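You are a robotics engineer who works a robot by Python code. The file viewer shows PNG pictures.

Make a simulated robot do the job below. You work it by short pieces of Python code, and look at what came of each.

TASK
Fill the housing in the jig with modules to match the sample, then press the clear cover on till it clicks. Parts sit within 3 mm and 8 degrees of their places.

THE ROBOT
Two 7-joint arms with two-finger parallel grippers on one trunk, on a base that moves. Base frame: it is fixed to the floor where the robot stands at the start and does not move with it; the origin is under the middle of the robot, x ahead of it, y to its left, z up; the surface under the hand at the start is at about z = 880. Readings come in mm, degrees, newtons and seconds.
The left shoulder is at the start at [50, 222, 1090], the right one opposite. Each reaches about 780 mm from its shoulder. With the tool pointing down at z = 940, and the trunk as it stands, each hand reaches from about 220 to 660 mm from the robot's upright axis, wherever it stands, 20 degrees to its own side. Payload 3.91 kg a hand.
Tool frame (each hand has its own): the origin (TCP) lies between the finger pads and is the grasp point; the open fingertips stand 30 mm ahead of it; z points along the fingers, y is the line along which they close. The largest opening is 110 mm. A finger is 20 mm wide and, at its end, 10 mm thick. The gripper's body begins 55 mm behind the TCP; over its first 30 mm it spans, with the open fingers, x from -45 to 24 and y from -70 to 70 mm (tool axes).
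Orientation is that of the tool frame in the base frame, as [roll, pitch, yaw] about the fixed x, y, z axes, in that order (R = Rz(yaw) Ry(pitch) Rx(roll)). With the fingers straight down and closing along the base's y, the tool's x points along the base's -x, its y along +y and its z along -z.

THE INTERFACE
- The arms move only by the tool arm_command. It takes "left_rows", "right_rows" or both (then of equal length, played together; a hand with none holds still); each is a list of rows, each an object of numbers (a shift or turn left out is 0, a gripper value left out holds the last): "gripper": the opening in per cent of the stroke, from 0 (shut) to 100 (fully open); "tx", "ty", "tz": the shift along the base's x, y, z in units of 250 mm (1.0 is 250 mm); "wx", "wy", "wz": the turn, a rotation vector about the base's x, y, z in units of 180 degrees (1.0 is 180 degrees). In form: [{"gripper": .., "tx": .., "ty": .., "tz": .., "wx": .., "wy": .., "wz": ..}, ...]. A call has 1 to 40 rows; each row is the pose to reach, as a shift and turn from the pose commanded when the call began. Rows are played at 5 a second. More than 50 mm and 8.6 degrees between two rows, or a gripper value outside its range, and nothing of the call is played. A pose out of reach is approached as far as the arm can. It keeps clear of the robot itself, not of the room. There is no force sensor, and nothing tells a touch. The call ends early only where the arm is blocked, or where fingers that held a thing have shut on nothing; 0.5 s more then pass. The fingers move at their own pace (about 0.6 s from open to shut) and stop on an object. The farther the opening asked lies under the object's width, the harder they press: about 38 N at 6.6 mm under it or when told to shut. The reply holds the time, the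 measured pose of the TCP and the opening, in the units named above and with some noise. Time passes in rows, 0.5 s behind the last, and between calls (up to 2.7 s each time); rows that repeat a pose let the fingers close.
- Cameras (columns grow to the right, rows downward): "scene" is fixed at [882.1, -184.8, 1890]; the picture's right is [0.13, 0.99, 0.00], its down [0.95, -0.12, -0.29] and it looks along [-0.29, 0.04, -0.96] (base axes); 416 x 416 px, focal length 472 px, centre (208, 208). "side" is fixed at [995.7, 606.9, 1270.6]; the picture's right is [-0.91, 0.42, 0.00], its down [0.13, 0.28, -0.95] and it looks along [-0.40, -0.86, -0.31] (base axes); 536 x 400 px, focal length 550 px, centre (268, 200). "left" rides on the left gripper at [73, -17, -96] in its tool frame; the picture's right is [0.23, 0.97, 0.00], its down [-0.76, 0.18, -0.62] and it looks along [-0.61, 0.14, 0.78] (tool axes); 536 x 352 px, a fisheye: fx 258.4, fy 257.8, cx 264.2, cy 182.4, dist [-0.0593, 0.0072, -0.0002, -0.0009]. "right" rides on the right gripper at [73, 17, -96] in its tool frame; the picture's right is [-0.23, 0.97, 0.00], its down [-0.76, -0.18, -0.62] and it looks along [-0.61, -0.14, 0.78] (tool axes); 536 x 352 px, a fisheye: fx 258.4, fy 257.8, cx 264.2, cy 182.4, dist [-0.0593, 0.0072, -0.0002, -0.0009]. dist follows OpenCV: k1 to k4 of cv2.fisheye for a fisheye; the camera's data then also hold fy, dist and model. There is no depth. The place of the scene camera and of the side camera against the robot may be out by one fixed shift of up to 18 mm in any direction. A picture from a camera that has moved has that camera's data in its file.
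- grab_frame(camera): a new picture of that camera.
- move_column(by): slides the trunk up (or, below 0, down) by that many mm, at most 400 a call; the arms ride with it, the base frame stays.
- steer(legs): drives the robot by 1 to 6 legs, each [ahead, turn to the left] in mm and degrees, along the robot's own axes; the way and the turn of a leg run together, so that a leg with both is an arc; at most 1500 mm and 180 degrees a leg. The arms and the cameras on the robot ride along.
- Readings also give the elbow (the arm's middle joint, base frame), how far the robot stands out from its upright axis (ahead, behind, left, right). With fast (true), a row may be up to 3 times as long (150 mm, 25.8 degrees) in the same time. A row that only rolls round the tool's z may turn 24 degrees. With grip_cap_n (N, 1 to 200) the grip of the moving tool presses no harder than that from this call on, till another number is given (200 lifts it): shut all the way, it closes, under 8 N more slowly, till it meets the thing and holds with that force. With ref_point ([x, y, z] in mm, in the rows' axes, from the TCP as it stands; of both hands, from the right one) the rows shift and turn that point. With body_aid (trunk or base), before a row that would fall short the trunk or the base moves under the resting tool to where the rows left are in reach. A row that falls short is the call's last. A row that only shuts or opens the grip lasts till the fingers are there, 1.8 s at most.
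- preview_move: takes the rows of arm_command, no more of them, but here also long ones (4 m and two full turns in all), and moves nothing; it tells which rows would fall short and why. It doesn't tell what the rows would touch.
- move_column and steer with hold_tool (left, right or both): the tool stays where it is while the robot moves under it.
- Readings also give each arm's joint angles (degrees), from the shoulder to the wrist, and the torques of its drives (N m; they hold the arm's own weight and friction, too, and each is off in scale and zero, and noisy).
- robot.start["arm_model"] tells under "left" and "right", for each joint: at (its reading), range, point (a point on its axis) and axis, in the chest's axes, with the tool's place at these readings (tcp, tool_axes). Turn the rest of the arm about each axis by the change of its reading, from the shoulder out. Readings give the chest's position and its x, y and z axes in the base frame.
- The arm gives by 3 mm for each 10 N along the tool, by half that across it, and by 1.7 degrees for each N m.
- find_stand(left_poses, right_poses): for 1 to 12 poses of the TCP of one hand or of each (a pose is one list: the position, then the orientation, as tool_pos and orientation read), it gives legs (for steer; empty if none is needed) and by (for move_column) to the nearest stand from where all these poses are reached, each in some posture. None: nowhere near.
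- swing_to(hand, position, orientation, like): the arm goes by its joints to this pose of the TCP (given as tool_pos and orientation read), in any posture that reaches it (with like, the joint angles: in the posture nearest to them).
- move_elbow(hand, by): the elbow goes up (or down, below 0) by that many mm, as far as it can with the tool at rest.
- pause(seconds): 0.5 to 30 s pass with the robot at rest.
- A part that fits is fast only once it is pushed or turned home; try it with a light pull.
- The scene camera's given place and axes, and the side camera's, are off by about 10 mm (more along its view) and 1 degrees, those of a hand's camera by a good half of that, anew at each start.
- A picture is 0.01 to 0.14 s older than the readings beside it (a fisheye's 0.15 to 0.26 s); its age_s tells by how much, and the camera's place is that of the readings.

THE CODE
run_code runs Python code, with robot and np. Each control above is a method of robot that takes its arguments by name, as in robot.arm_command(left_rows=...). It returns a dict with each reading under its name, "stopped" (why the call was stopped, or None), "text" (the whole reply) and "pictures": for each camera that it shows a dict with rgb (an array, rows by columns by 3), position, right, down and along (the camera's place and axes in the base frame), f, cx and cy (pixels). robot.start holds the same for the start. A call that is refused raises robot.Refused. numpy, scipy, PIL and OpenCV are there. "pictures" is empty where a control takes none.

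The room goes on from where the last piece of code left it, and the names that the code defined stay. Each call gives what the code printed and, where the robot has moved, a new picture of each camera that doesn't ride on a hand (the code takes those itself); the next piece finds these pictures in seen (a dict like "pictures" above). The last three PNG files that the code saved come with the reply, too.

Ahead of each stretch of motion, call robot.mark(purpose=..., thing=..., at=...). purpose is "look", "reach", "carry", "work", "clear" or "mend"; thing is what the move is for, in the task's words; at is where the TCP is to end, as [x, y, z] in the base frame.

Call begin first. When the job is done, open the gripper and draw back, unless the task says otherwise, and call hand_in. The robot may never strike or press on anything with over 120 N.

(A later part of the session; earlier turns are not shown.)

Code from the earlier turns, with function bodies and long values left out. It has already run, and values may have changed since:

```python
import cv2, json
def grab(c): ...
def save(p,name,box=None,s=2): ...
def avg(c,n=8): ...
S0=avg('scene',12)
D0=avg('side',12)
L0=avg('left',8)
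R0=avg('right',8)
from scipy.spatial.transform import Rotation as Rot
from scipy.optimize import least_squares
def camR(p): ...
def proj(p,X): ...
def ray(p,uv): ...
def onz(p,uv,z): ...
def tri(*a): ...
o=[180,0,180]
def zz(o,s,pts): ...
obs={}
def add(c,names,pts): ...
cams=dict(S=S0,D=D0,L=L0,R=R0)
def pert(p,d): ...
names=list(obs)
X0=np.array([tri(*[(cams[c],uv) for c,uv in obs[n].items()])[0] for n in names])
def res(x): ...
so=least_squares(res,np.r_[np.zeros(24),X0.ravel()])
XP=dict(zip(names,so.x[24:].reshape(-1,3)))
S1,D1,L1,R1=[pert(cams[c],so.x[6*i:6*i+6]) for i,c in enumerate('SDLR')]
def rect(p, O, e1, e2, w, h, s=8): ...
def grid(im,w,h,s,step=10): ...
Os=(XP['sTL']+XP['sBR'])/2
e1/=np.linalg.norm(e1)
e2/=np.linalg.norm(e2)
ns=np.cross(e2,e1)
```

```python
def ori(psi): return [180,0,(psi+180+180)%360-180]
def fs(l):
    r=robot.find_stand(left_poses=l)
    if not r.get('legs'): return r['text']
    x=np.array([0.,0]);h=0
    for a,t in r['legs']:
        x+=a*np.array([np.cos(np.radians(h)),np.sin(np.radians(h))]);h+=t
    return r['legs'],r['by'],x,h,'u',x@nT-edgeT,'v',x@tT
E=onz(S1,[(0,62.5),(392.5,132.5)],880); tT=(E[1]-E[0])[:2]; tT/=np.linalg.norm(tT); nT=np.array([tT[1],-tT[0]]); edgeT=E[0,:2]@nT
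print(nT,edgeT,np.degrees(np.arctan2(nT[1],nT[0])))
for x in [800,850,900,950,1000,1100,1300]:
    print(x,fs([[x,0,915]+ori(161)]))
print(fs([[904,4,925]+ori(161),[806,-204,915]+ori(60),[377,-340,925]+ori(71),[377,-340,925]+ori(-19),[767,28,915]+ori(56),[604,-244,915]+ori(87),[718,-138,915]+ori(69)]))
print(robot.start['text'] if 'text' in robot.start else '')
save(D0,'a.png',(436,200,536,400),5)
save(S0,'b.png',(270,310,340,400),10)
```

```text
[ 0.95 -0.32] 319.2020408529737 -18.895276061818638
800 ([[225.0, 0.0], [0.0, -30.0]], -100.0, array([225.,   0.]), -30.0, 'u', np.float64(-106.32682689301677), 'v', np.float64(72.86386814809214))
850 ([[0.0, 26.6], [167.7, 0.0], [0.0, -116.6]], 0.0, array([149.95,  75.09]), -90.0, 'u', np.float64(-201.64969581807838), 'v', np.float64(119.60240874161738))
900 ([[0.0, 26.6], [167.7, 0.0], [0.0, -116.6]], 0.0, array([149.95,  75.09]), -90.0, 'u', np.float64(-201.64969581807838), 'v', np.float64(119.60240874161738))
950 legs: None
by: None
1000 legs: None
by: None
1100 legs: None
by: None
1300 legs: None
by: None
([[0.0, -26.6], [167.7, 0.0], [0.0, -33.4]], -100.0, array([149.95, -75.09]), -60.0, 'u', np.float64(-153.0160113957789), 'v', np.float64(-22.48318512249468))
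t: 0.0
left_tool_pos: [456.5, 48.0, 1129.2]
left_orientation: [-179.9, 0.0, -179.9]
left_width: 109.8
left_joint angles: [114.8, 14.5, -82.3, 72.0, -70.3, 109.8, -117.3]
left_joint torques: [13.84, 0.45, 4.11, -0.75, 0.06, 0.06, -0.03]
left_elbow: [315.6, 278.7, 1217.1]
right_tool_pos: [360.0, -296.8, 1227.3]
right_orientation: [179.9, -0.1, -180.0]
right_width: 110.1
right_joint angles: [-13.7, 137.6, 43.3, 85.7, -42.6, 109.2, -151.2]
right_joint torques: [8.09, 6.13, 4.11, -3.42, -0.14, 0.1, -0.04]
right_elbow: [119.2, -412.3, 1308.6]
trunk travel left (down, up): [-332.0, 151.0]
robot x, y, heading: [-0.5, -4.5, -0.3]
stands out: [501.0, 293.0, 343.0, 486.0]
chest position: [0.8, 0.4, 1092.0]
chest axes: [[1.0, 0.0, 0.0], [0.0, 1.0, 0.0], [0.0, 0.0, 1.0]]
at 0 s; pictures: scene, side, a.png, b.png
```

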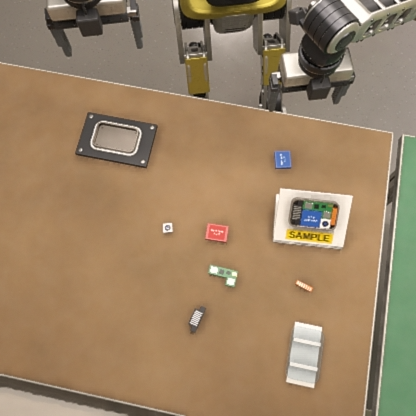

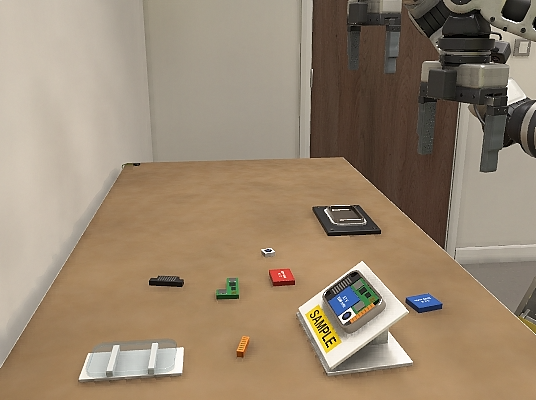

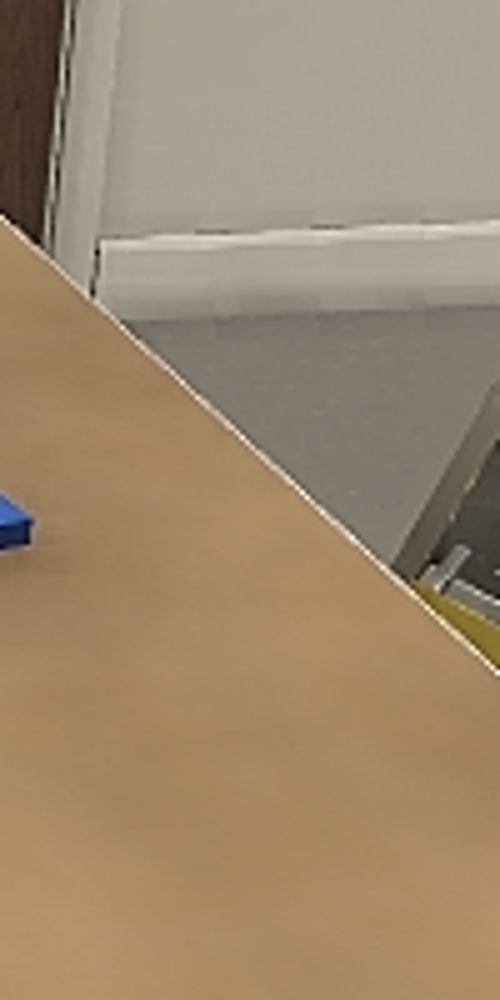

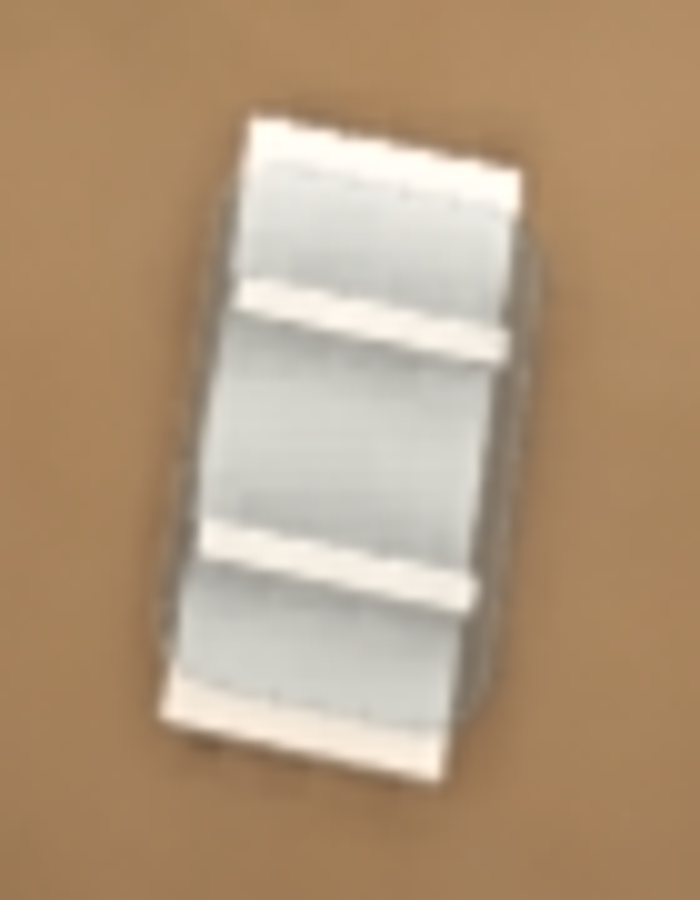

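```python
from scipy.interpolate import PchipInterpolator
def Rpsi(psi): return Rot.from_euler('xyz',ori(psi),degrees=True)
cmd=dict(p=np.array(robot.start['left_tool_pos']),R=Rpsi(0.05),g=110.)
last=robot.start
def plan(pts,psi=None,g=None,v=35,w=8,rs=(0,1),gs=(0,1),R=None,rad=40,nmin=2):
    """polyline with rounded corners, eased speed; psi turned over the fraction rs, gripper over gs"""
    Pn=[cmd['p']]+[np.array(q,float) for q in pts]
    C=[Pn[0]]
    for i in range(1,len(Pn)-1):
        a,b,c=Pn[i-1:i+2]; la,lc=np.linalg.norm(a-b),np.linalg.norm(c-b)
        p0=b+(a-b)/la*min(rad,la/2); p2=b+(c-b)/lc*min(rad,lc/2)
        C+=[(1-t)**2*p0+2*t*(1-t)*b+t*t*p2 for t in np.linspace(0,1,15)]
    C=np.array(C+[Pn[-1]]); s=np.r_[0,np.cumsum(np.linalg.norm(np.diff(C,axis=0),axis=1)+1e-9)]
    if R is not None: rv=(R*cmd['R'].inv()).as_rotvec(degrees=True)
    else: rv=np.array([0,0,psi or 0.])
    for n in range(nmin,120):
        k=np.arange(n)+.5; sp=np.minimum(1,np.minimum(k,n-k)/2.5); f=np.cumsum(sp)/sp.sum()
        fr=np.clip((f-rs[0])/(rs[1]-rs[0]),0,1)
        if np.diff(np.r_[0,f]).max()*s[-1]<=v and np.diff(np.r_[0,fr]).max()*np.linalg.norm(rv)<=w: break
    Q=np.stack([np.interp(f*s[-1],s,C[:,i]) for i in range(3)],1)-cmd['p']
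    fg=np.clip((f-gs[0])/(gs[1]-gs[0]),0,1)
    rows=[]
    for q,a,b in zip(Q,fr,fg):
        r=dict(tx=q[0]/250,ty=q[1]/250,tz=q[2]/250,wx=a*rv[0]/180,wy=a*rv[1]/180,wz=a*rv[2]/180)
        if g is not None: r['gripper']=min(100,(cmd['g']+(g-cmd['g'])*b)/1.1)
        rows.append({k:float(x) for k,x in r.items()})
    return rows,dict(p=Pn[-1],R=Rot.from_rotvec(rv,degrees=True)*cmd['R'],g=cmd['g'] if g is None else g)
def show(r):
    print('t',r['t'],'stopped',r['stopped'],'pos',r['left_tool_pos'],'ori',r['left_orientation'],'w',r['left_width'],'| pos-cmd',np.array(r['left_tool_pos'])-cmd['p'])
    print('  q',r['left_joint angles'],'tau',r['left_joint torques'],'elbow',r['left_elbow'],'base',r['robot x, y, heading'],'chest',r['chest position'])
LOG=[]
def play(rows,new,**kw):
    global last
    r=robot.arm_command(left_rows=rows,**kw); cmd.update(new); last=r; LOG.append((dict(cmd),{k:v for k,v in r.items() if k!='pictures'})); show(r)
    if r['stopped']: print(r['text'])
    return r
def go(pts,cap=None,**kw):
    rows,new=plan(pts,**kw)
    return play(rows,new,**({} if cap is None else dict(grip_cap_n=cap)))
def prev(pts,**kw):
    rows,new=plan(pts,**kw); print(len(rows),robot.preview_move(left_rows=rows)['text'])
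for r_ in [540,555,565,575,585]:
    print(r_,end=' ');prev([[50+r_,222,925]],psi=120)
prev([[477,33,975],[477,33,912]],psi=84)
print(np.array([grab('left')['position'] for _ in range(6)]),np.array([grab('left')['along']*1000 for _ in range(4)]))
save(L0,'a.png',(90,100,190,200),10);save(L0,'b.png',(320,140,420,240),10)
save(grid(rect(L1,XP['blue'],[0,1,0],[1,0,0],70,70,12),70,70,12),'c.png',s=1)
```

```text
540 18 every row is in reach
555 18 every row is in reach
565 18 every row is in reach
575 18 every row is in reach
585 18 every row is in reach
13 every row is in reach
[[ 383.    30.3 1226.7]
 [ 383.    30.3 1226.7]
 [ 383.    30.3 1226.7]
 [ 383.    30.3 1226.7]
 [ 383.    30.3 1226.7]
 [ 383.    30.3 1226.7]] [[ 606.3  142.2 -782.3]
 [ 606.3  142.2 -782.3]
 [ 606.3  142.2 -782.3]
 [ 606.3  142.2 -782.3]]
at 0 s; pictures: scene, side, a.png, b.png, c.png
```

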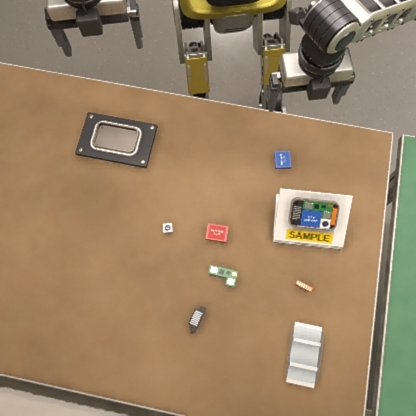

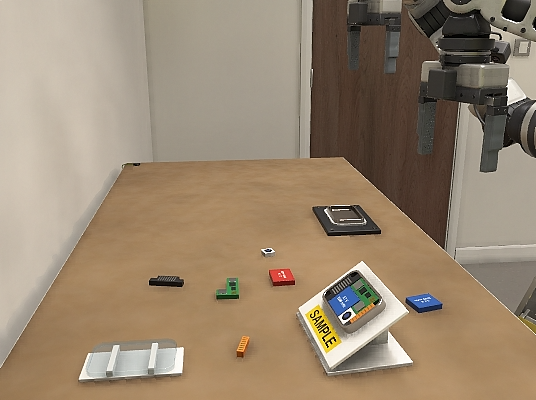

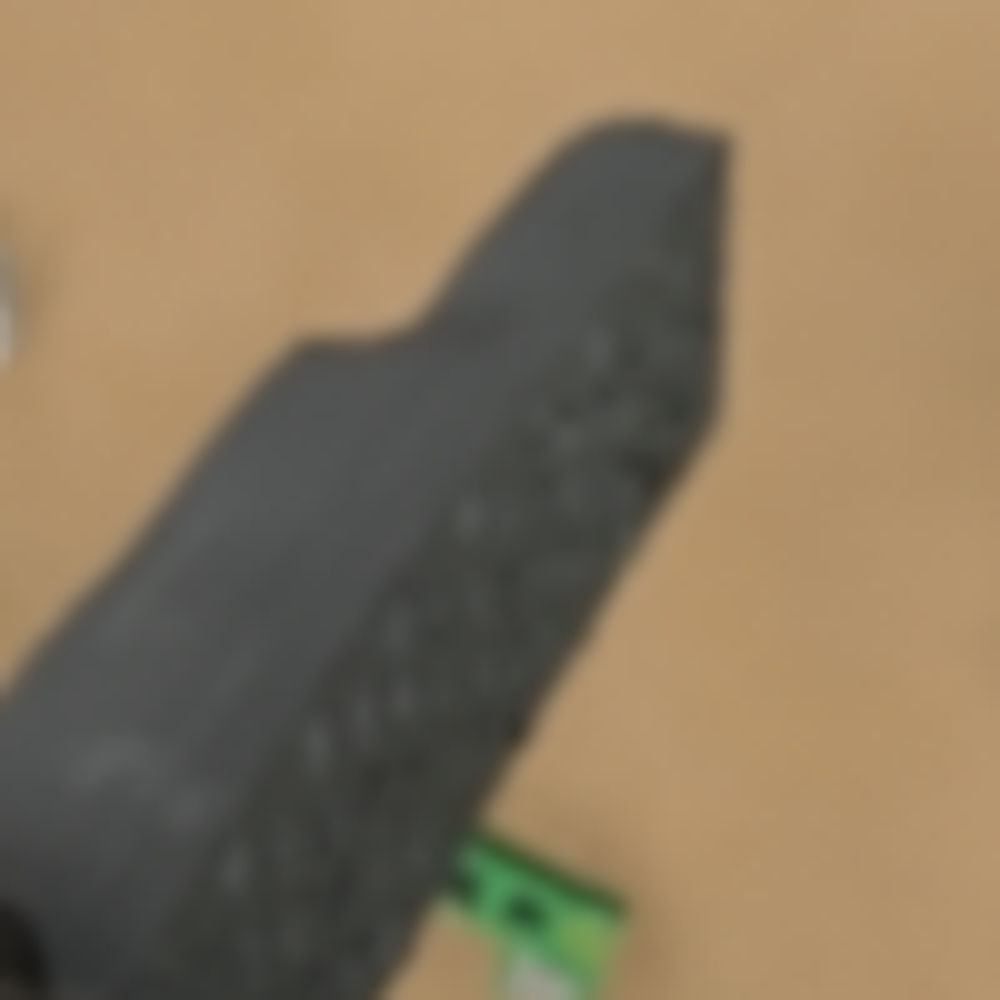

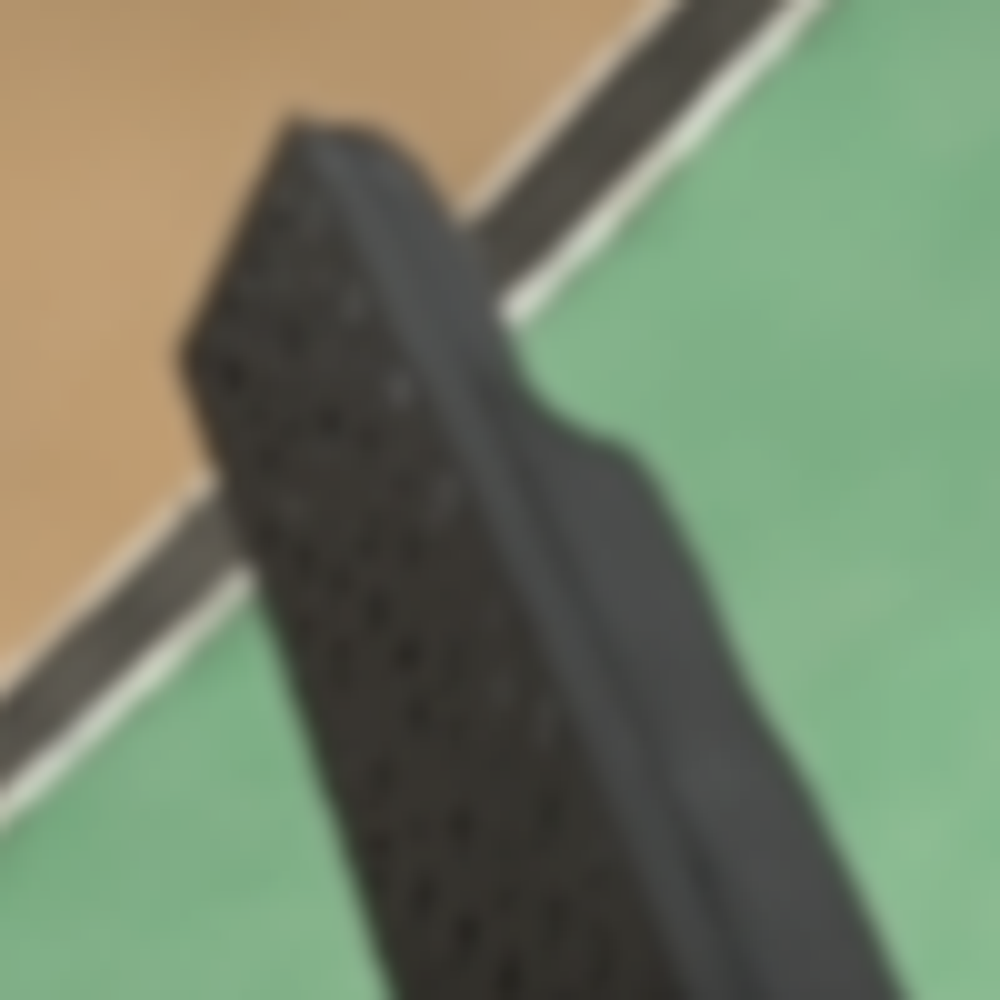

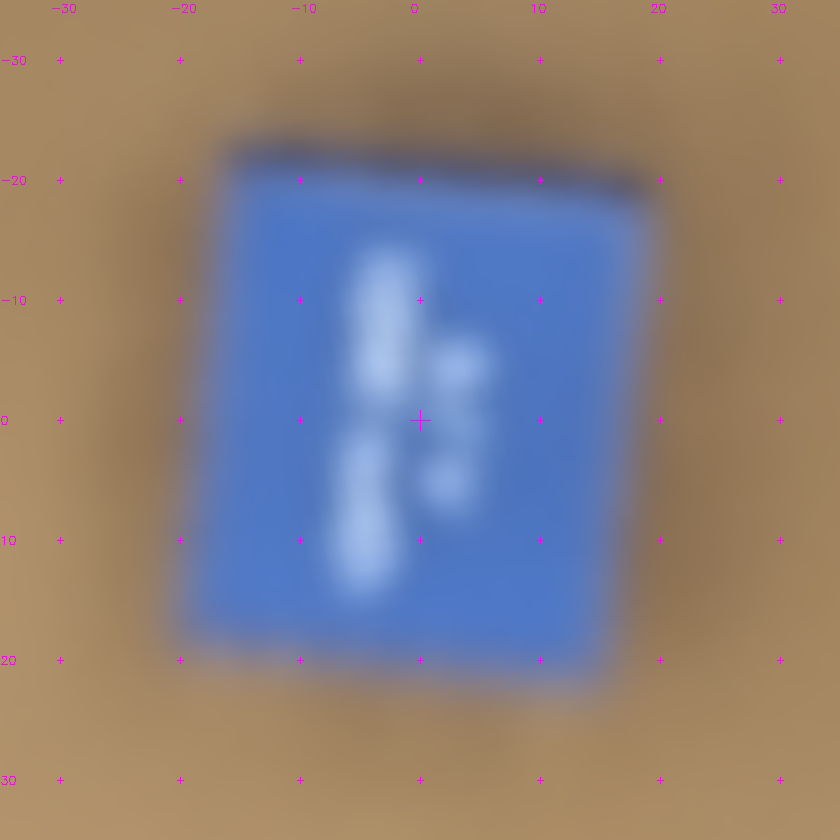

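```python
V={}
def snap(name,n=8):
    p=avg('left',n); p['read']={k:v for k,v in last.items() if k not in('pictures','text','arm_model')}; p['cmd']=dict(cmd); V[name]=p
    Rt=Rot.from_euler('xyz',last['left_orientation'],degrees=True).as_matrix()
    print('cam in tool',(p['position']-last['left_tool_pos'])@Rt,(Rt.T@camR(p)).T.ravel()*100)
    return p
L0['read']={k:v for k,v in robot.start.items() if k not in('pictures','text','arm_model')}; L0['cmd']=dict(cmd); V['start']=L0
robot.mark(purpose='reach',thing='blue battery module',at=[477,33,913])
go([[477,33,1000],[477,33,955]],psi=84,g=60,rs=(0,.9))
p=snap('bat1')
save(p,'a.png')
```

```text
t 3.4 stopped None pos [476.1, 32.6, 954.1] ori [179.9, 0.0, -95.8] w 59.9 | pos-cmd [-0.9 -0.4 -0.9]
  q [108.1, 14.7, -105.3, 81.4, -70.9, 82.7, -32.6] tau [15.09, 0.73, 5.39, -1.17, 0.02, -0.01, -0.03] elbow [327.6, 279.5, 1176.1] base [-0.5, -4.5, -0.3] chest [1.1, 0.3, 1089.6]
cam in tool [ 73.38 -16.63 -98.43] [ 22.82  97.36  -0.26 -76.22  17.7  -62.27 -60.58  14.4   78.25]
at 3 s; pictures: scene, side, a.png
```

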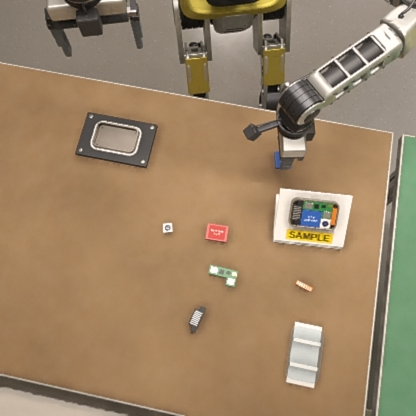

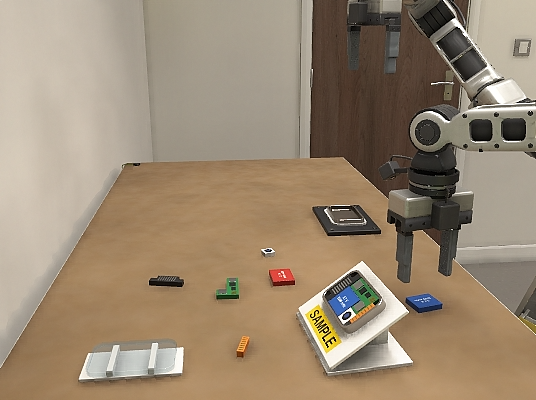

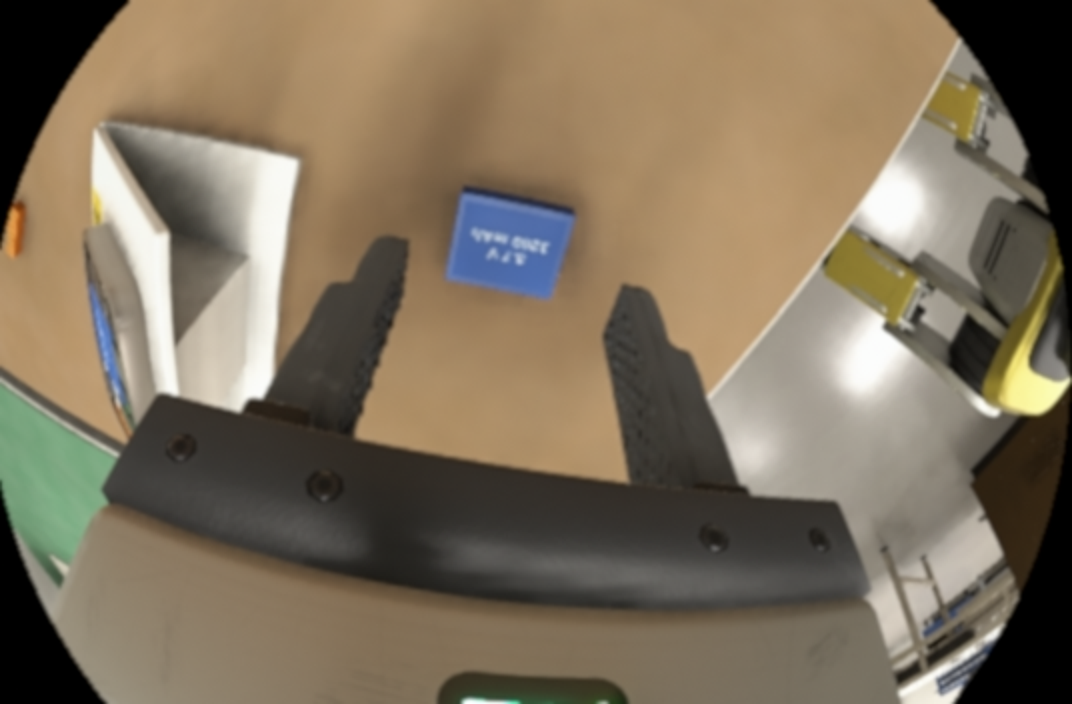

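```python
AM=robot.start['arm_model']['left']
def fk(q):
    Rm=np.eye(3);t=np.zeros(3);pts=[]
    for i in range(7):
        ax=np.array(AM['axis'][i]);ax/=np.linalg.norm(ax);pt=np.array(AM['point'][i]); pts.append(Rm@pt+t)
        Ri=Rot.from_rotvec(ax*np.radians(q[i]-AM['at'][i])).as_matrix()
        t=t+Rm@(pt-Ri@pt);Rm=Rm@Ri
    return Rm@np.array(AM['tcp'])+t,Rm@np.array(AM['tool_axes']).T,np.array(pts)
for k in V:
    r=V[k]['read'];a,b,_=fk(r['left_joint angles']);print(k,a+[0,0,1090],Rot.from_matrix(b).as_euler('xyz',degrees=True),r['left_tool_pos'])
print(np.array([grab('left')['position'] for _ in range(3)]))
print(last['text'])
print(grab('right')['position'])
save(p,'a.png',(150,105,250,205),10);save(p,'b.png',(280,125,380,225),10);save(p,'c.png',(210,80,300,160),11)
```

```text
start [ 455.17   47.45 1129.64] [-179.91    0.01 -179.94] [456.5, 48.0, 1129.2]
bat1 [476.02  32.15 955.56] [179.91  -0.   -95.69] [476.1, 32.6, 954.1]
[[ 485.4  -42.1 1052.5]
 [ 485.4  -42.1 1052.5]
 [ 485.4  -42.1 1052.5]]
t: 3.4
left_tool_pos: [476.1, 32.6, 954.1]
left_orientation: [179.9, 0.0, -95.8]
left_width: 59.9
left_joint angles: [108.1, 14.7, -105.3, 81.4, -70.9, 82.7, -32.6]
left_joint torques: [15.09, 0.73, 5.39, -1.17, 0.02, -0.01, -0.03]
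left_elbow: [327.6, 279.5, 1176.1]
right_tool_pos: [360.1, -296.8, 1227.3]
right_orientation: [179.9, -0.1, -180.0]
right_width: 110.1
right_joint angles: [-13.7, 137.7, 43.3, 85.5, -42.5, 109.3, -151.3]
right_joint torques: [8.17, 6.14, 4.0, -3.34, -0.12, 0.1, -0.07]
right_elbow: [120.4, -413.1, 1310.6]
left joints allow a turn about the tool's z of: [140.0, -220.0]
trunk travel left (down, up): [-332.0, 151.0]
robot x, y, heading: [-0.5, -4.5, -0.3]
stands out: [534.0, 293.0, 346.0, 486.0]
chest position: [1.1, 0.3, 1089.6]
chest axes: [[1.0, 0.0, -0.0001], [0.0, 1.0, 0.0], [0.0001, 0.0, 1.0]]
[ 286.5 -279.7 1325.7]
at 3 s; pictures: a.png, b.png, c.png
```

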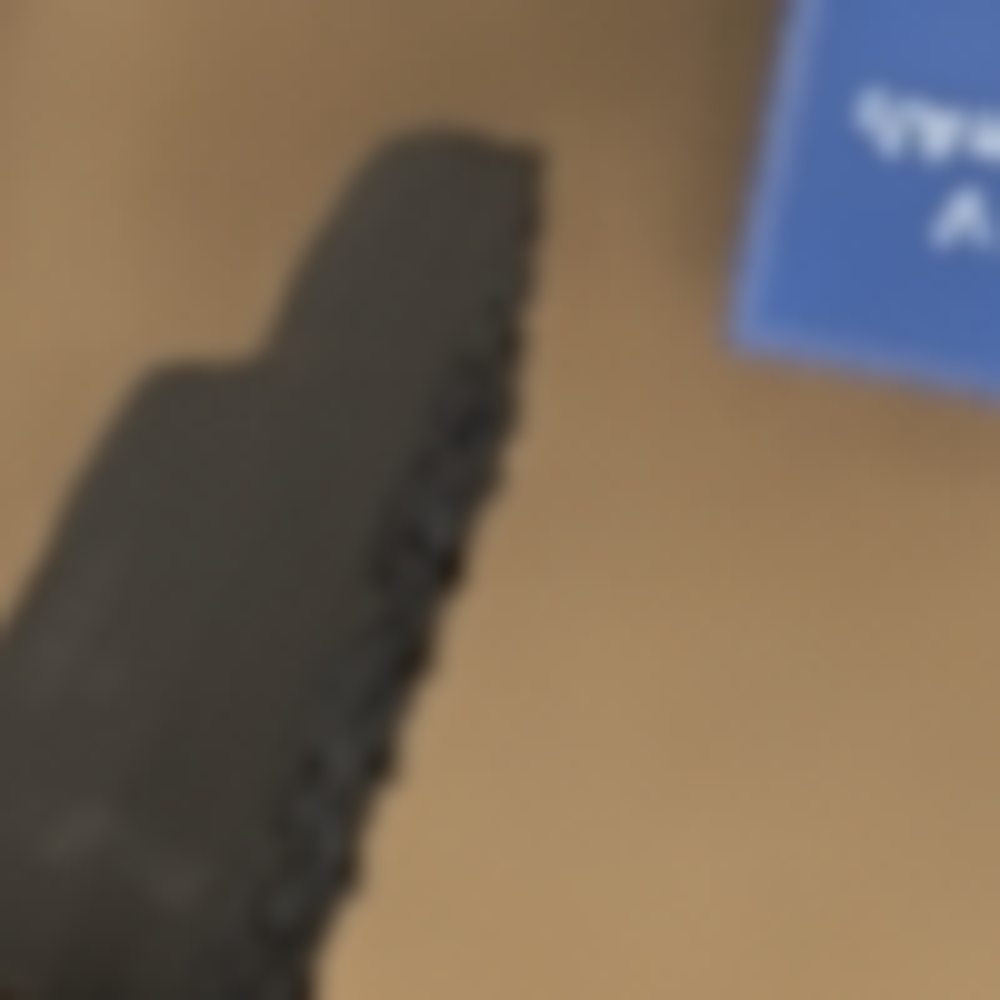

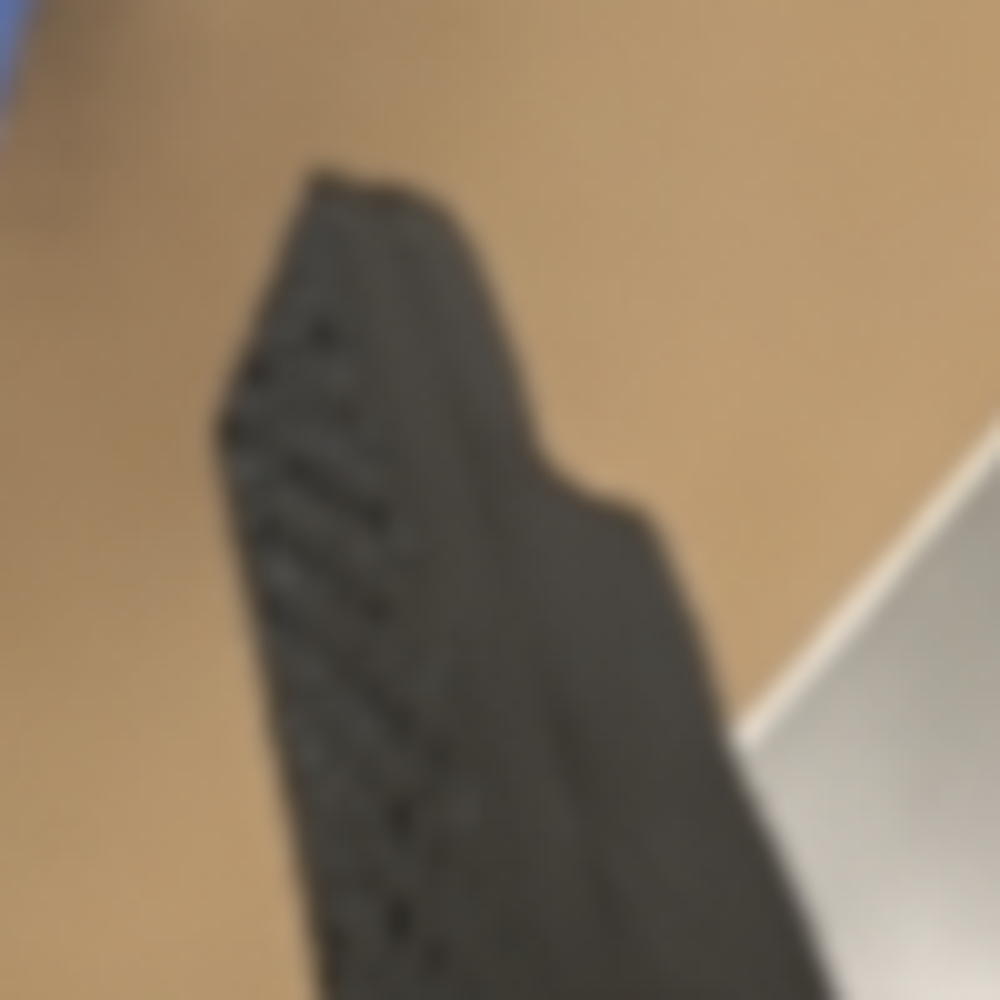

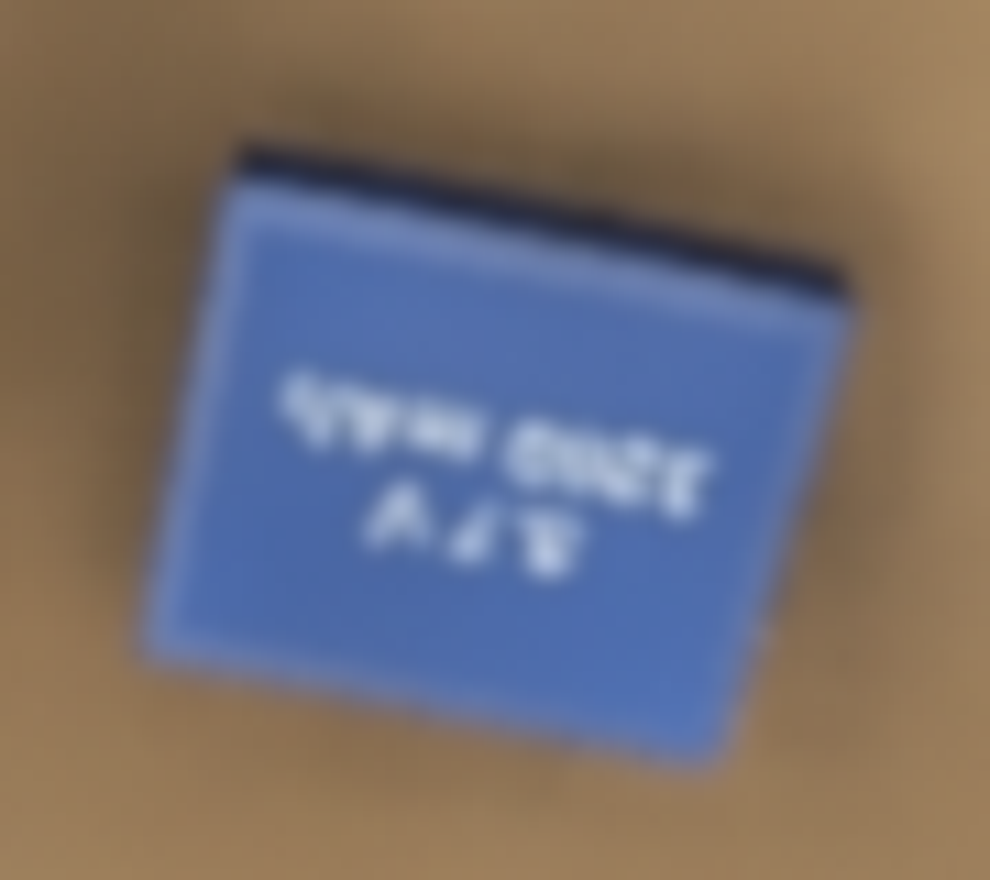

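```python
from scipy.ndimage import map_coordinates, gaussian_filter1d
HEp=np.array([73.3,-17.0,-98.2])
al=np.array([-.6057,.1412,.7830]);al/=np.linalg.norm(al); ri=np.array([al[1],-al[0],0]);ri/=np.linalg.norm(ri); HER=np.array([ri,np.cross(al,ri),al]).T
print(HER.T)
def toolpose(p):
    Rt=camR(p)@HER.T; t=p['position']-Rt@HEp
    r=p['read']; R2=Rot.from_euler('xyz',r['left_orientation'],degrees=True)
    Rm=Rot.concatenate([Rot.from_matrix(Rt),R2]).mean().as_matrix()
    return (t+np.array(r['left_tool_pos']))/2,Rm
def tcam(p,he):   # camera in the tool frame
    q=dict(p); M=Rot.from_rotvec(np.radians(he[3:6])).as_matrix()@HER
    q['position']=HEp+he[:3]; q['right'],q['down'],q['along']=M.T; return q
def wcam(p,he,d=np.zeros(6)):
    if 'tp' not in p: p['tp']=toolpose(p)
    t,Rt=p['tp']; Rt=Rot.from_rotvec(np.radians(d[3:])).as_matrix()@Rt; t=t+d[:3]
    q=dict(p); M=Rt@Rot.from_rotvec(np.radians(he[3:6])).as_matrix()@HER
    q['position']=t+Rt@(HEp+he[:3]); q['right'],q['down'],q['along']=M.T; return q
def edge(c,A,B,col=(1,1,1),sign=0,hw=4,n=None,f=(.12,.88),left=None):
    """subpixel edge points near the 3D segment A-B; sign: +1 if col grows toward the 3D direction 'left'"""
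    A=np.array(A,float);B=np.array(B,float); im=c['rgb']@np.array(col,float)
    L=np.linalg.norm(proj(c,A)-proj(c,B))*(f[1]-f[0]); n=n or max(2,int(L/4)); out=[]
    for t in f[0]+(np.arange(n)+.5)/n*(f[1]-f[0]):
        X=A+(B-A)*t; u=proj(c,X); d=proj(c,X+(B-A)*.01)-u; d/=np.linalg.norm(d); nn=np.array([-d[1],d[0]])
        if left is not None and (proj(c,X+.1*np.array(left))-u)@nn<0: nn=-nn
        s=np.arange(-hw-3,hw+3.01,.1); T=np.linspace(-L/n/2,L/n/2,7)
        G=u+s[:,None,None]*nn+T[None,:,None]*d-.5
        pr=map_coordinates(im,[G[...,1],G[...,0]],order=1).mean(1)
        g=gaussian_filter1d(pr,5,order=1); g=np.abs(g) if sign==0 else g*sign
        g[np.abs(s)>hw]=-1e9; i=g.argmax()
        if abs(s[i])>hw-.15: continue
        o=.5*(g[i-1]-g[i+1])/(g[i-1]-2*g[i]+g[i+1])
        out.append(u+nn*(s[i]+.1*o))
    return np.array(out).reshape(-1,2)
def lres(c,uv,A,B):
    nrm=np.cross(np.array(A)-c['position'],np.array(B)-c['position']); nrm/=np.linalg.norm(nrm)
    return ray(c,uv)@nrm*c['f']
FP=[('start',(10,-54.9,30),(163.4,113.2)),('start',(-10,-54.9,30),(162,141.8)),('start',(10,54.9,30),(349,151.1)),('start',(-10,54.9,30),(337.5,175.5)),
    ('bat1',(10,-30,30),(204.8,119.8)),('bat1',(10,30,30),(311.2,141.5)),('bat1',(-10,30,30),(301.3,167.3))]
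def rf(he): return np.r_[np.concatenate([(proj(tcam(V[v],he),X)-uv)/.3 for v,X,uv in FP]),he[:3]/4,he[3:]/.4]
so=least_squares(rf,np.zeros(6));he=so.x;print(he,rf(he)*.3)
def boxc(x,y,z,th,l,w):
    c,s=np.cos(np.radians(th)),np.sin(np.radians(th))
    return np.array([[x+c*a*l/2-s*b*w/2,y+s*a*l/2+c*b*w/2,z] for a,b in [(1,1),(-1,1),(-1,-1),(1,-1)]])
c=wcam(p,he); Q=onz(c,zz((210,80),11,[(228,175),(858,310),(722,775),(135,660)]),888);print(Q,Q.mean(0),np.linalg.norm(Q-np.roll(Q,1,0),axis=1))
print(onz(wcam(L0,he),(248.7,79.7),888))
```

```text
[[ 0.23  0.97  0.  ]
 [-0.76  0.18 -0.62]
 [-0.61  0.14  0.78]]
[ 1.28  5.15  3.05  0.01 -1.03 -0.09] [-0.24 -0.39  0.32  0.86  0.53 -0.73 -0.38  0.48  0.65 -0.43 -0.05 -0.7  -0.82  1.03  0.1   0.39  0.23  0.01 -0.77 -0.06]
[[494.84  18.41 888.  ]
 [455.81  22.63 888.  ]
 [458.89  57.64 888.  ]
 [498.68  53.44 888.  ]] [477.06  38.03 888.  ] [35.24 39.26 35.14 40.  ]
[483.3   36.83 888.  ]
at 3 s; pictures: none, as the robot has not moved
```

```python
save(L0,'a.png',(185,115,315,215),8);save(V['bat1'],'b.png',(35,50,165,150),8)
def poly_edges(c,Q,cols,hw=4,f=(.12,.88),skip=()):
    out=[];cen=Q.mean(0)
    for i in range(len(Q)):
        A,B=Q[i],Q[(i+1)%len(Q)]; inw=np.cross([0,0,1],B-A); inw/=np.linalg.norm(inw)
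        col=cols[i] if isinstance(cols,list) else cols
        out.append(np.zeros((0,2)) if i in skip else edge(c,A,B,col,1,hw,f=f,left=inw))
    return out
BL=(-1,0,1)
eb1=poly_edges(wcam(V['bat1'],he),boxc(477,38,888,-5.5,39.6,35.2),[BL,BL,(0,0,1),BL],hw=2.5)
eb0=poly_edges(wcam(L0,he),boxc(483.3,36.8,888,-5.5,41,35.2),[BL,(0,0,1),BL,BL],hw=2.5)
def pres(c,E,Q,sg=.15): return np.concatenate([lres(c,e,Q[i],Q[(i+1)%len(Q)])/sg for i,e in enumerate(E) if len(e)])
for v,E in [('start',eb0),('bat1',eb1)]:
    so=least_squares(lambda x:pres(wcam(V[v],he),E,boxc(x[0],x[1],888,*x[2:])),[477,38,-5,40,35]);print(v,so.x,np.std(so.fun)*.15)
```

```text
start [483.46  36.45  -5.73  40.32  35.1 ] 0.04828060836021902
bat1 [477.15  37.87  -5.98  39.61  35.05] 0.04248560935794666
at 3 s; pictures: a.png, b.png
```

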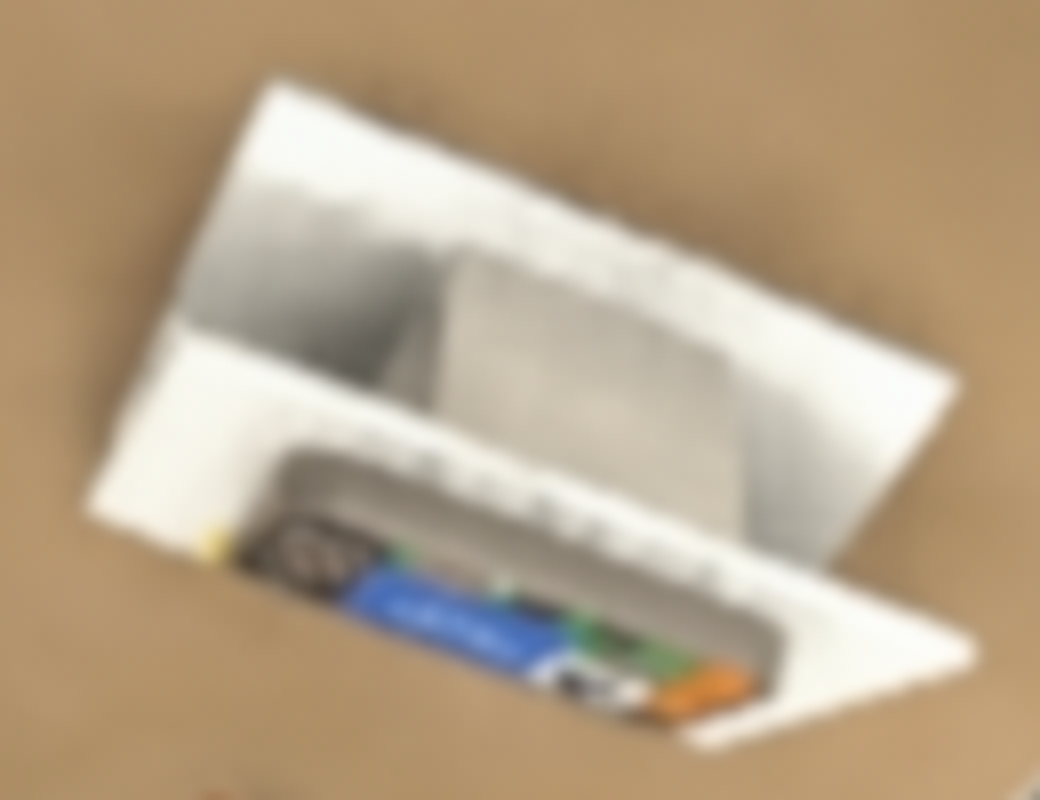

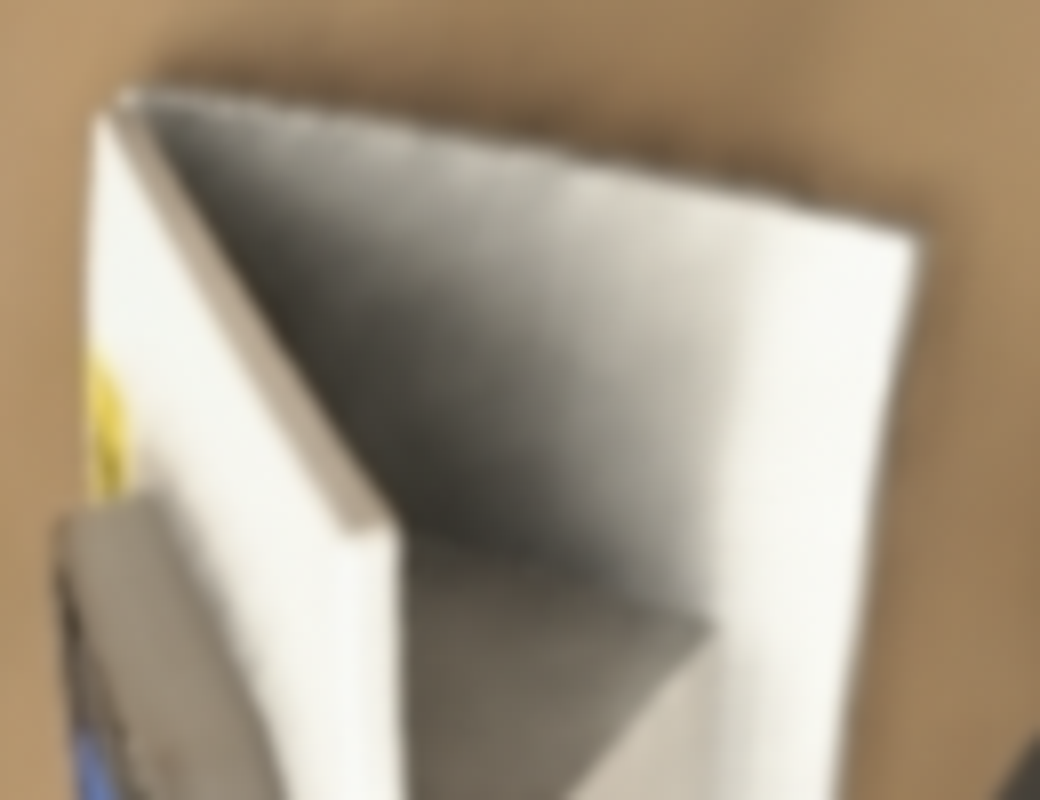

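```python
PT={'base':{'start':zz((185,115),8,[(274,76)])[0],'bat1':zz((35,50),8,[(922,238)])[0]},
    'low':{'start':zz((185,115),8,[(83,510)])[0],'bat1':zz((35,50),8,[(97,108)])[0]},
    'post':{'start':zz((185,115),8,[(460,243)])[0],'bat1':zz((35,50),8,[(722,628)])[0]}}
def rj(x):
    h=x[:6]; d={'start':x[6:12],'bat1':x[12:18]}; C={v:wcam(V[v],h,d[v]) for v in d}
    Q=boxc(*x[18:24]); hwid,dw=x[24:26]
    r=[np.concatenate([(proj(tcam(V[v],h),(np.sign(X[0])*hwid,X[1]+np.sign(X[1])*dw,30))-uv)/.4 for v,X,uv in FP]),h[:3]/4,h[3:]/.5,[(hwid-10)/.5,dw/.4]]
    for v in d: r+=[d[v][:3]/.4,d[v][3:]/.08]
    r+=[pres(C['start'],eb0,Q,.4),pres(C['bat1'],eb1,Q,.4)]
    for X,o in zip(x[26:].reshape(-1,3),PT.values()):
        for v,uv in o.items(): r.append((proj(C[v],X)-uv)/.5)
    return np.concatenate(r)
x0=np.r_[he,np.zeros(12),477,38,888,-6,40,35,10,0,np.ravel([tri(*[(V[v],uv) for v,uv in o.items()])[0] for o in PT.values()])]
so=least_squares(rj,x0);x=so.x;sd=np.sqrt(np.diag(np.linalg.inv(so.jac.T@so.jac)))
print(so.cost,'he',x[:6],sd[:6],'\nd',x[6:18],'\nbat',x[18:26],sd[18:26],'\n',x[26:]);print(so.fun[:14]*.4,so.fun[-12:]*.5)
he=x[:6]
```

```text
6.661080549385934 he [-1.93  4.39 -0.35 -0.18  0.67 -0.26] [0.72 0.66 0.68 0.21 0.2  0.15] 
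d [-0.07  0.13 -0.1   0.02  0.02  0.01  0.07 -0.13  0.1  -0.   -0.01 -0.01] 
bat [476.98  37.33 886.42  -5.86  40.29  35.17   9.45   0.55] [0.41 0.69 1.48 0.35 0.33 0.28 0.12 0.25] 
 [555.55   9.5  882.02 657.14 -15.9  891.04 581.04  50.16 883.5 ]
[-0.15  0.09  0.05 -0.09 -0.06 -0.18 -0.02 -0.15  0.25  0.04 -0.03 -0.02 -0.09  0.41] [-0.01  0.35  0.17 -0.03  0.15 -0.15 -0.13 -0.06  0.13 -0.56 -0.33  0.03]
at 3 s; pictures: none, as the robot has not moved
```

```python
def off(): return np.array(last['left_tool_pos'])-cmd['p']
def psi_now(): return (last['left_orientation'][2]+180+100)%360-100
robot.mark(purpose='reach',thing='blue battery module',at=[477,37.3,912.5])
o=off()
go([np.array([477,37.3,930])-o,np.array([477,37.3,912.5])-o],g=52,v=20)
p=snap('bat2'); save(p,'a.png',(180,90,350,200),6)
D=avg('side',6);save(D,'b.png',(385,255,465,325),12)
```

```text
t 4.5 stopped None pos [475.6, 38.1, 913.0] ori [179.9, 0.0, -95.8] w 52.4 | pos-cmd [-2.3  0.4 -0.4]
  q [104.3, 15.5, -107.4, 83.0, -74.3, 78.7, -31.9] tau [14.54, 1.09, 4.73, -0.71, 0.01, -0.08, -0.03] elbow [331.7, 282.9, 1154.6] base [-0.5, -4.5, -0.3] chest [1.0, 0.3, 1089.6]
cam in tool [ 72.92 -18.19 -97.23] [ 22.78  97.37  -0.02 -76.2   17.81 -62.27 -60.63  14.2   78.25]
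at 5 s; pictures: scene, side, a.png, b.png
```

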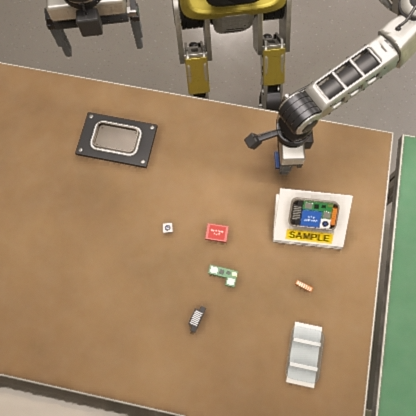

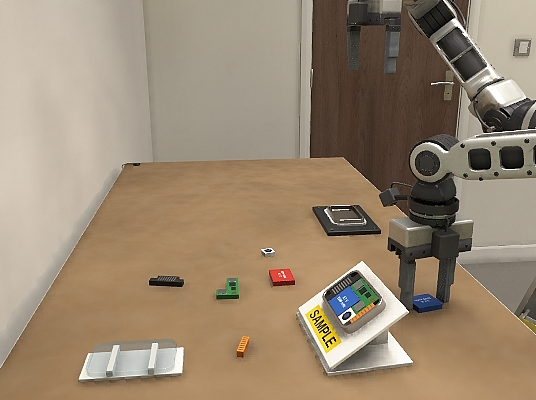

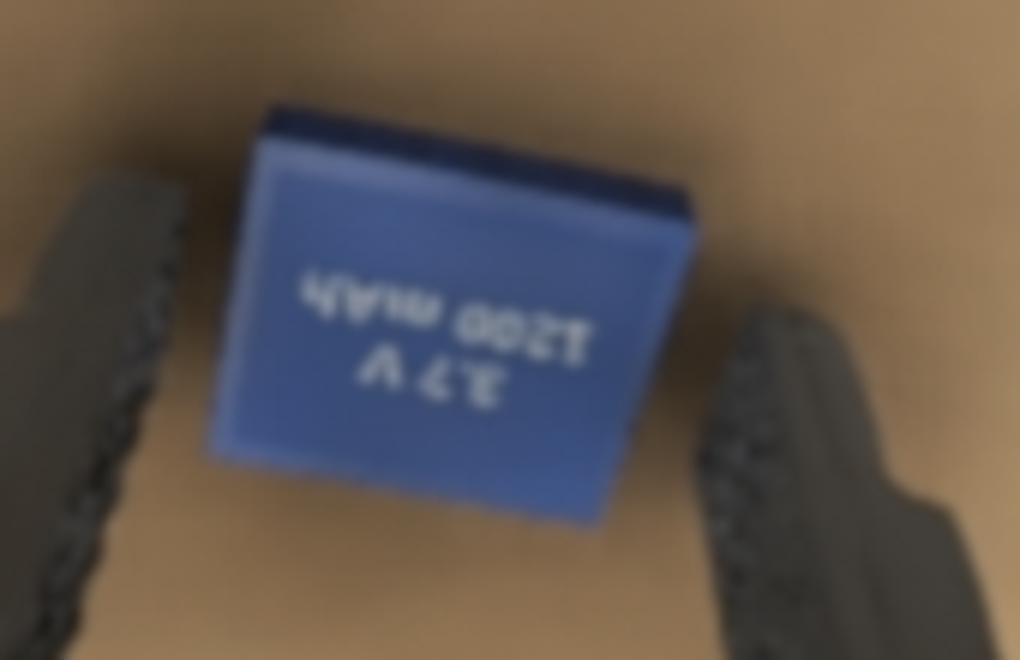

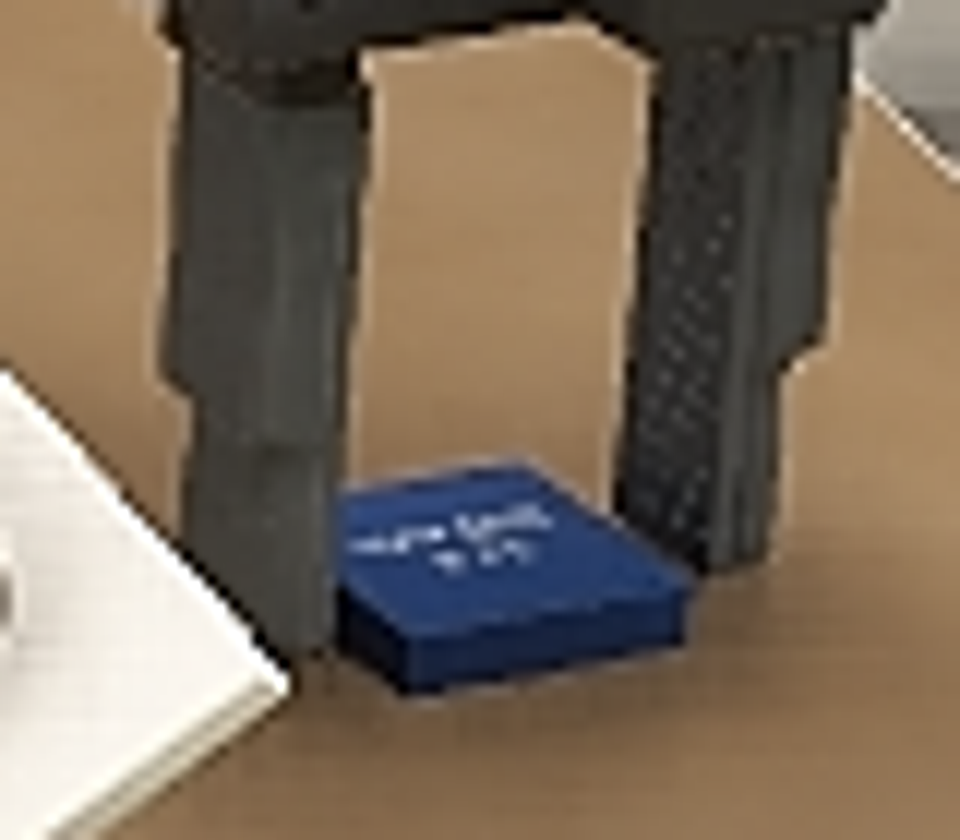

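```python
c=wcam(V['bat2'],he)
Q=boxc(477,37.3,886.6,-5.9,40.3,35.2)
eb2=poly_edges(c,Q,[BL,BL,(0,0,1),BL],hw=3)
ebb2=edge(c,Q[2]-[0,0,8],Q[3]-[0,0,8],(-1,0,0),1,3,left=(0,1,0))
ebb1=edge(wcam(V['bat1'],he),Q[2]-[0,0,8],Q[3]-[0,0,8],(-1,0,.6),1,3,left=(0,1,0))
FP2=FP+[('bat2',(10,-26.1,30),zz((180,90),6,[(188,185)])[0]),('bat2',(10,26.1,30),zz((180,90),6,[(755,298)])[0]),('bat2',(-10,26.1,30),zz((180,90),6,[(694,455)])[0])]
vs=['start','bat1','bat2']
def rj(x):
    h=x[:6]; d={'start':x[6:12],'bat1':x[12:18],'bat2':x[-7:-1]}; C={v:wcam(V[v],h,d[v]) for v in d}
    Q=boxc(*x[18:24]); hwid,dw=x[24:26]
    r=[np.concatenate([(proj(tcam(V[v],h),(np.sign(X[0])*hwid,X[1]+np.sign(X[1])*dw,30))-uv)/.4 for v,X,uv in FP2]),h[:3]/4,h[3:]/.5,[(hwid-10)/.5,dw/.4]]
    for v in d: r+=[d[v][:3]/.45,d[v][3:]/.06]
    r+=[pres(C['start'],eb0,Q,.3),pres(C['bat1'],eb1,Q,.3),pres(C['bat2'],eb2,Q,.3),lres(C['bat2'],ebb2,Q[2]-[0,0,x[-1]],Q[3]-[0,0,x[-1]])/.4,lres(C['bat1'],ebb1,Q[2]-[0,0,x[-1]],Q[3]-[0,0,x[-1]])/.6]
    for X,o in zip(x[26:35].reshape(-1,3),PT.values()):
        for v,uv in o.items(): r.append((proj(C[v],X)-uv)/.5)
    return np.concatenate(r)
so=least_squares(rj,np.r_[x[:35],np.zeros(6),8]);x=so.x;sd=np.sqrt(np.diag(np.linalg.inv(so.jac.T@so.jac)))
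print(so.cost,'he',x[:6],sd[:6],'\nd',x[6:18],x[-7:],sd[-1],'\nbat',x[18:26],sd[18:26]);print(so.fun[:20]*.4)
he=x[:6]
for v,d in zip(vs,[x[6:12],x[12:18],x[-7:-1]]): print(v,V[v]['tp'][0]+d[:3],V[v]['tp'][0]+d[:3]-V[v]['cmd']['p'])
# thickness from the side camera
a,b=zz((385,255),12,[(412,636),(410,697)]); Xa=onz(D1,a,887.8); print(Xa,(b-a)[1]/(proj(D1,Xa-[0,0,1])-a)[1])
```

```text
17.531180288438865 he [-1.08  4.1  -0.97 -0.26  0.48 -0.26] [0.63 0.53 0.6  0.17 0.17 0.14] 
d [-0.21  0.23 -0.19  0.02  0.02  0.01  0.31  0.2   0.11 -0.01 -0.02 -0.  ] [-0.1  -0.43  0.08  0.02 -0.   -0.    7.71] 0.20156579539726127 
bat [477.25  37.59 886.9   -5.8   40.45  35.16   9.51   0.91] [0.32 0.57 1.07 0.18 0.25 0.21 0.1  0.2 ]
[-0.12  0.05  0.11 -0.16 -0.02 -0.33  0.   -0.36  0.03 -0.07  0.29 -0.08  0.21  0.27  0.28  0.06 -0.64  0.27 -0.16  0.51]
start [ 456.23   47.95 1128.7 ] [-0.27 -0.05 -0.5 ]
bat1 [476.05  32.8  954.36] [-0.95 -0.2  -0.64]
bat2 [476.07  37.84 912.62] [-1.83  0.14 -0.78]
[498.44  49.19 887.8 ] 8.239948873659024
at 5 s; pictures: none, as the robot has not moved
```

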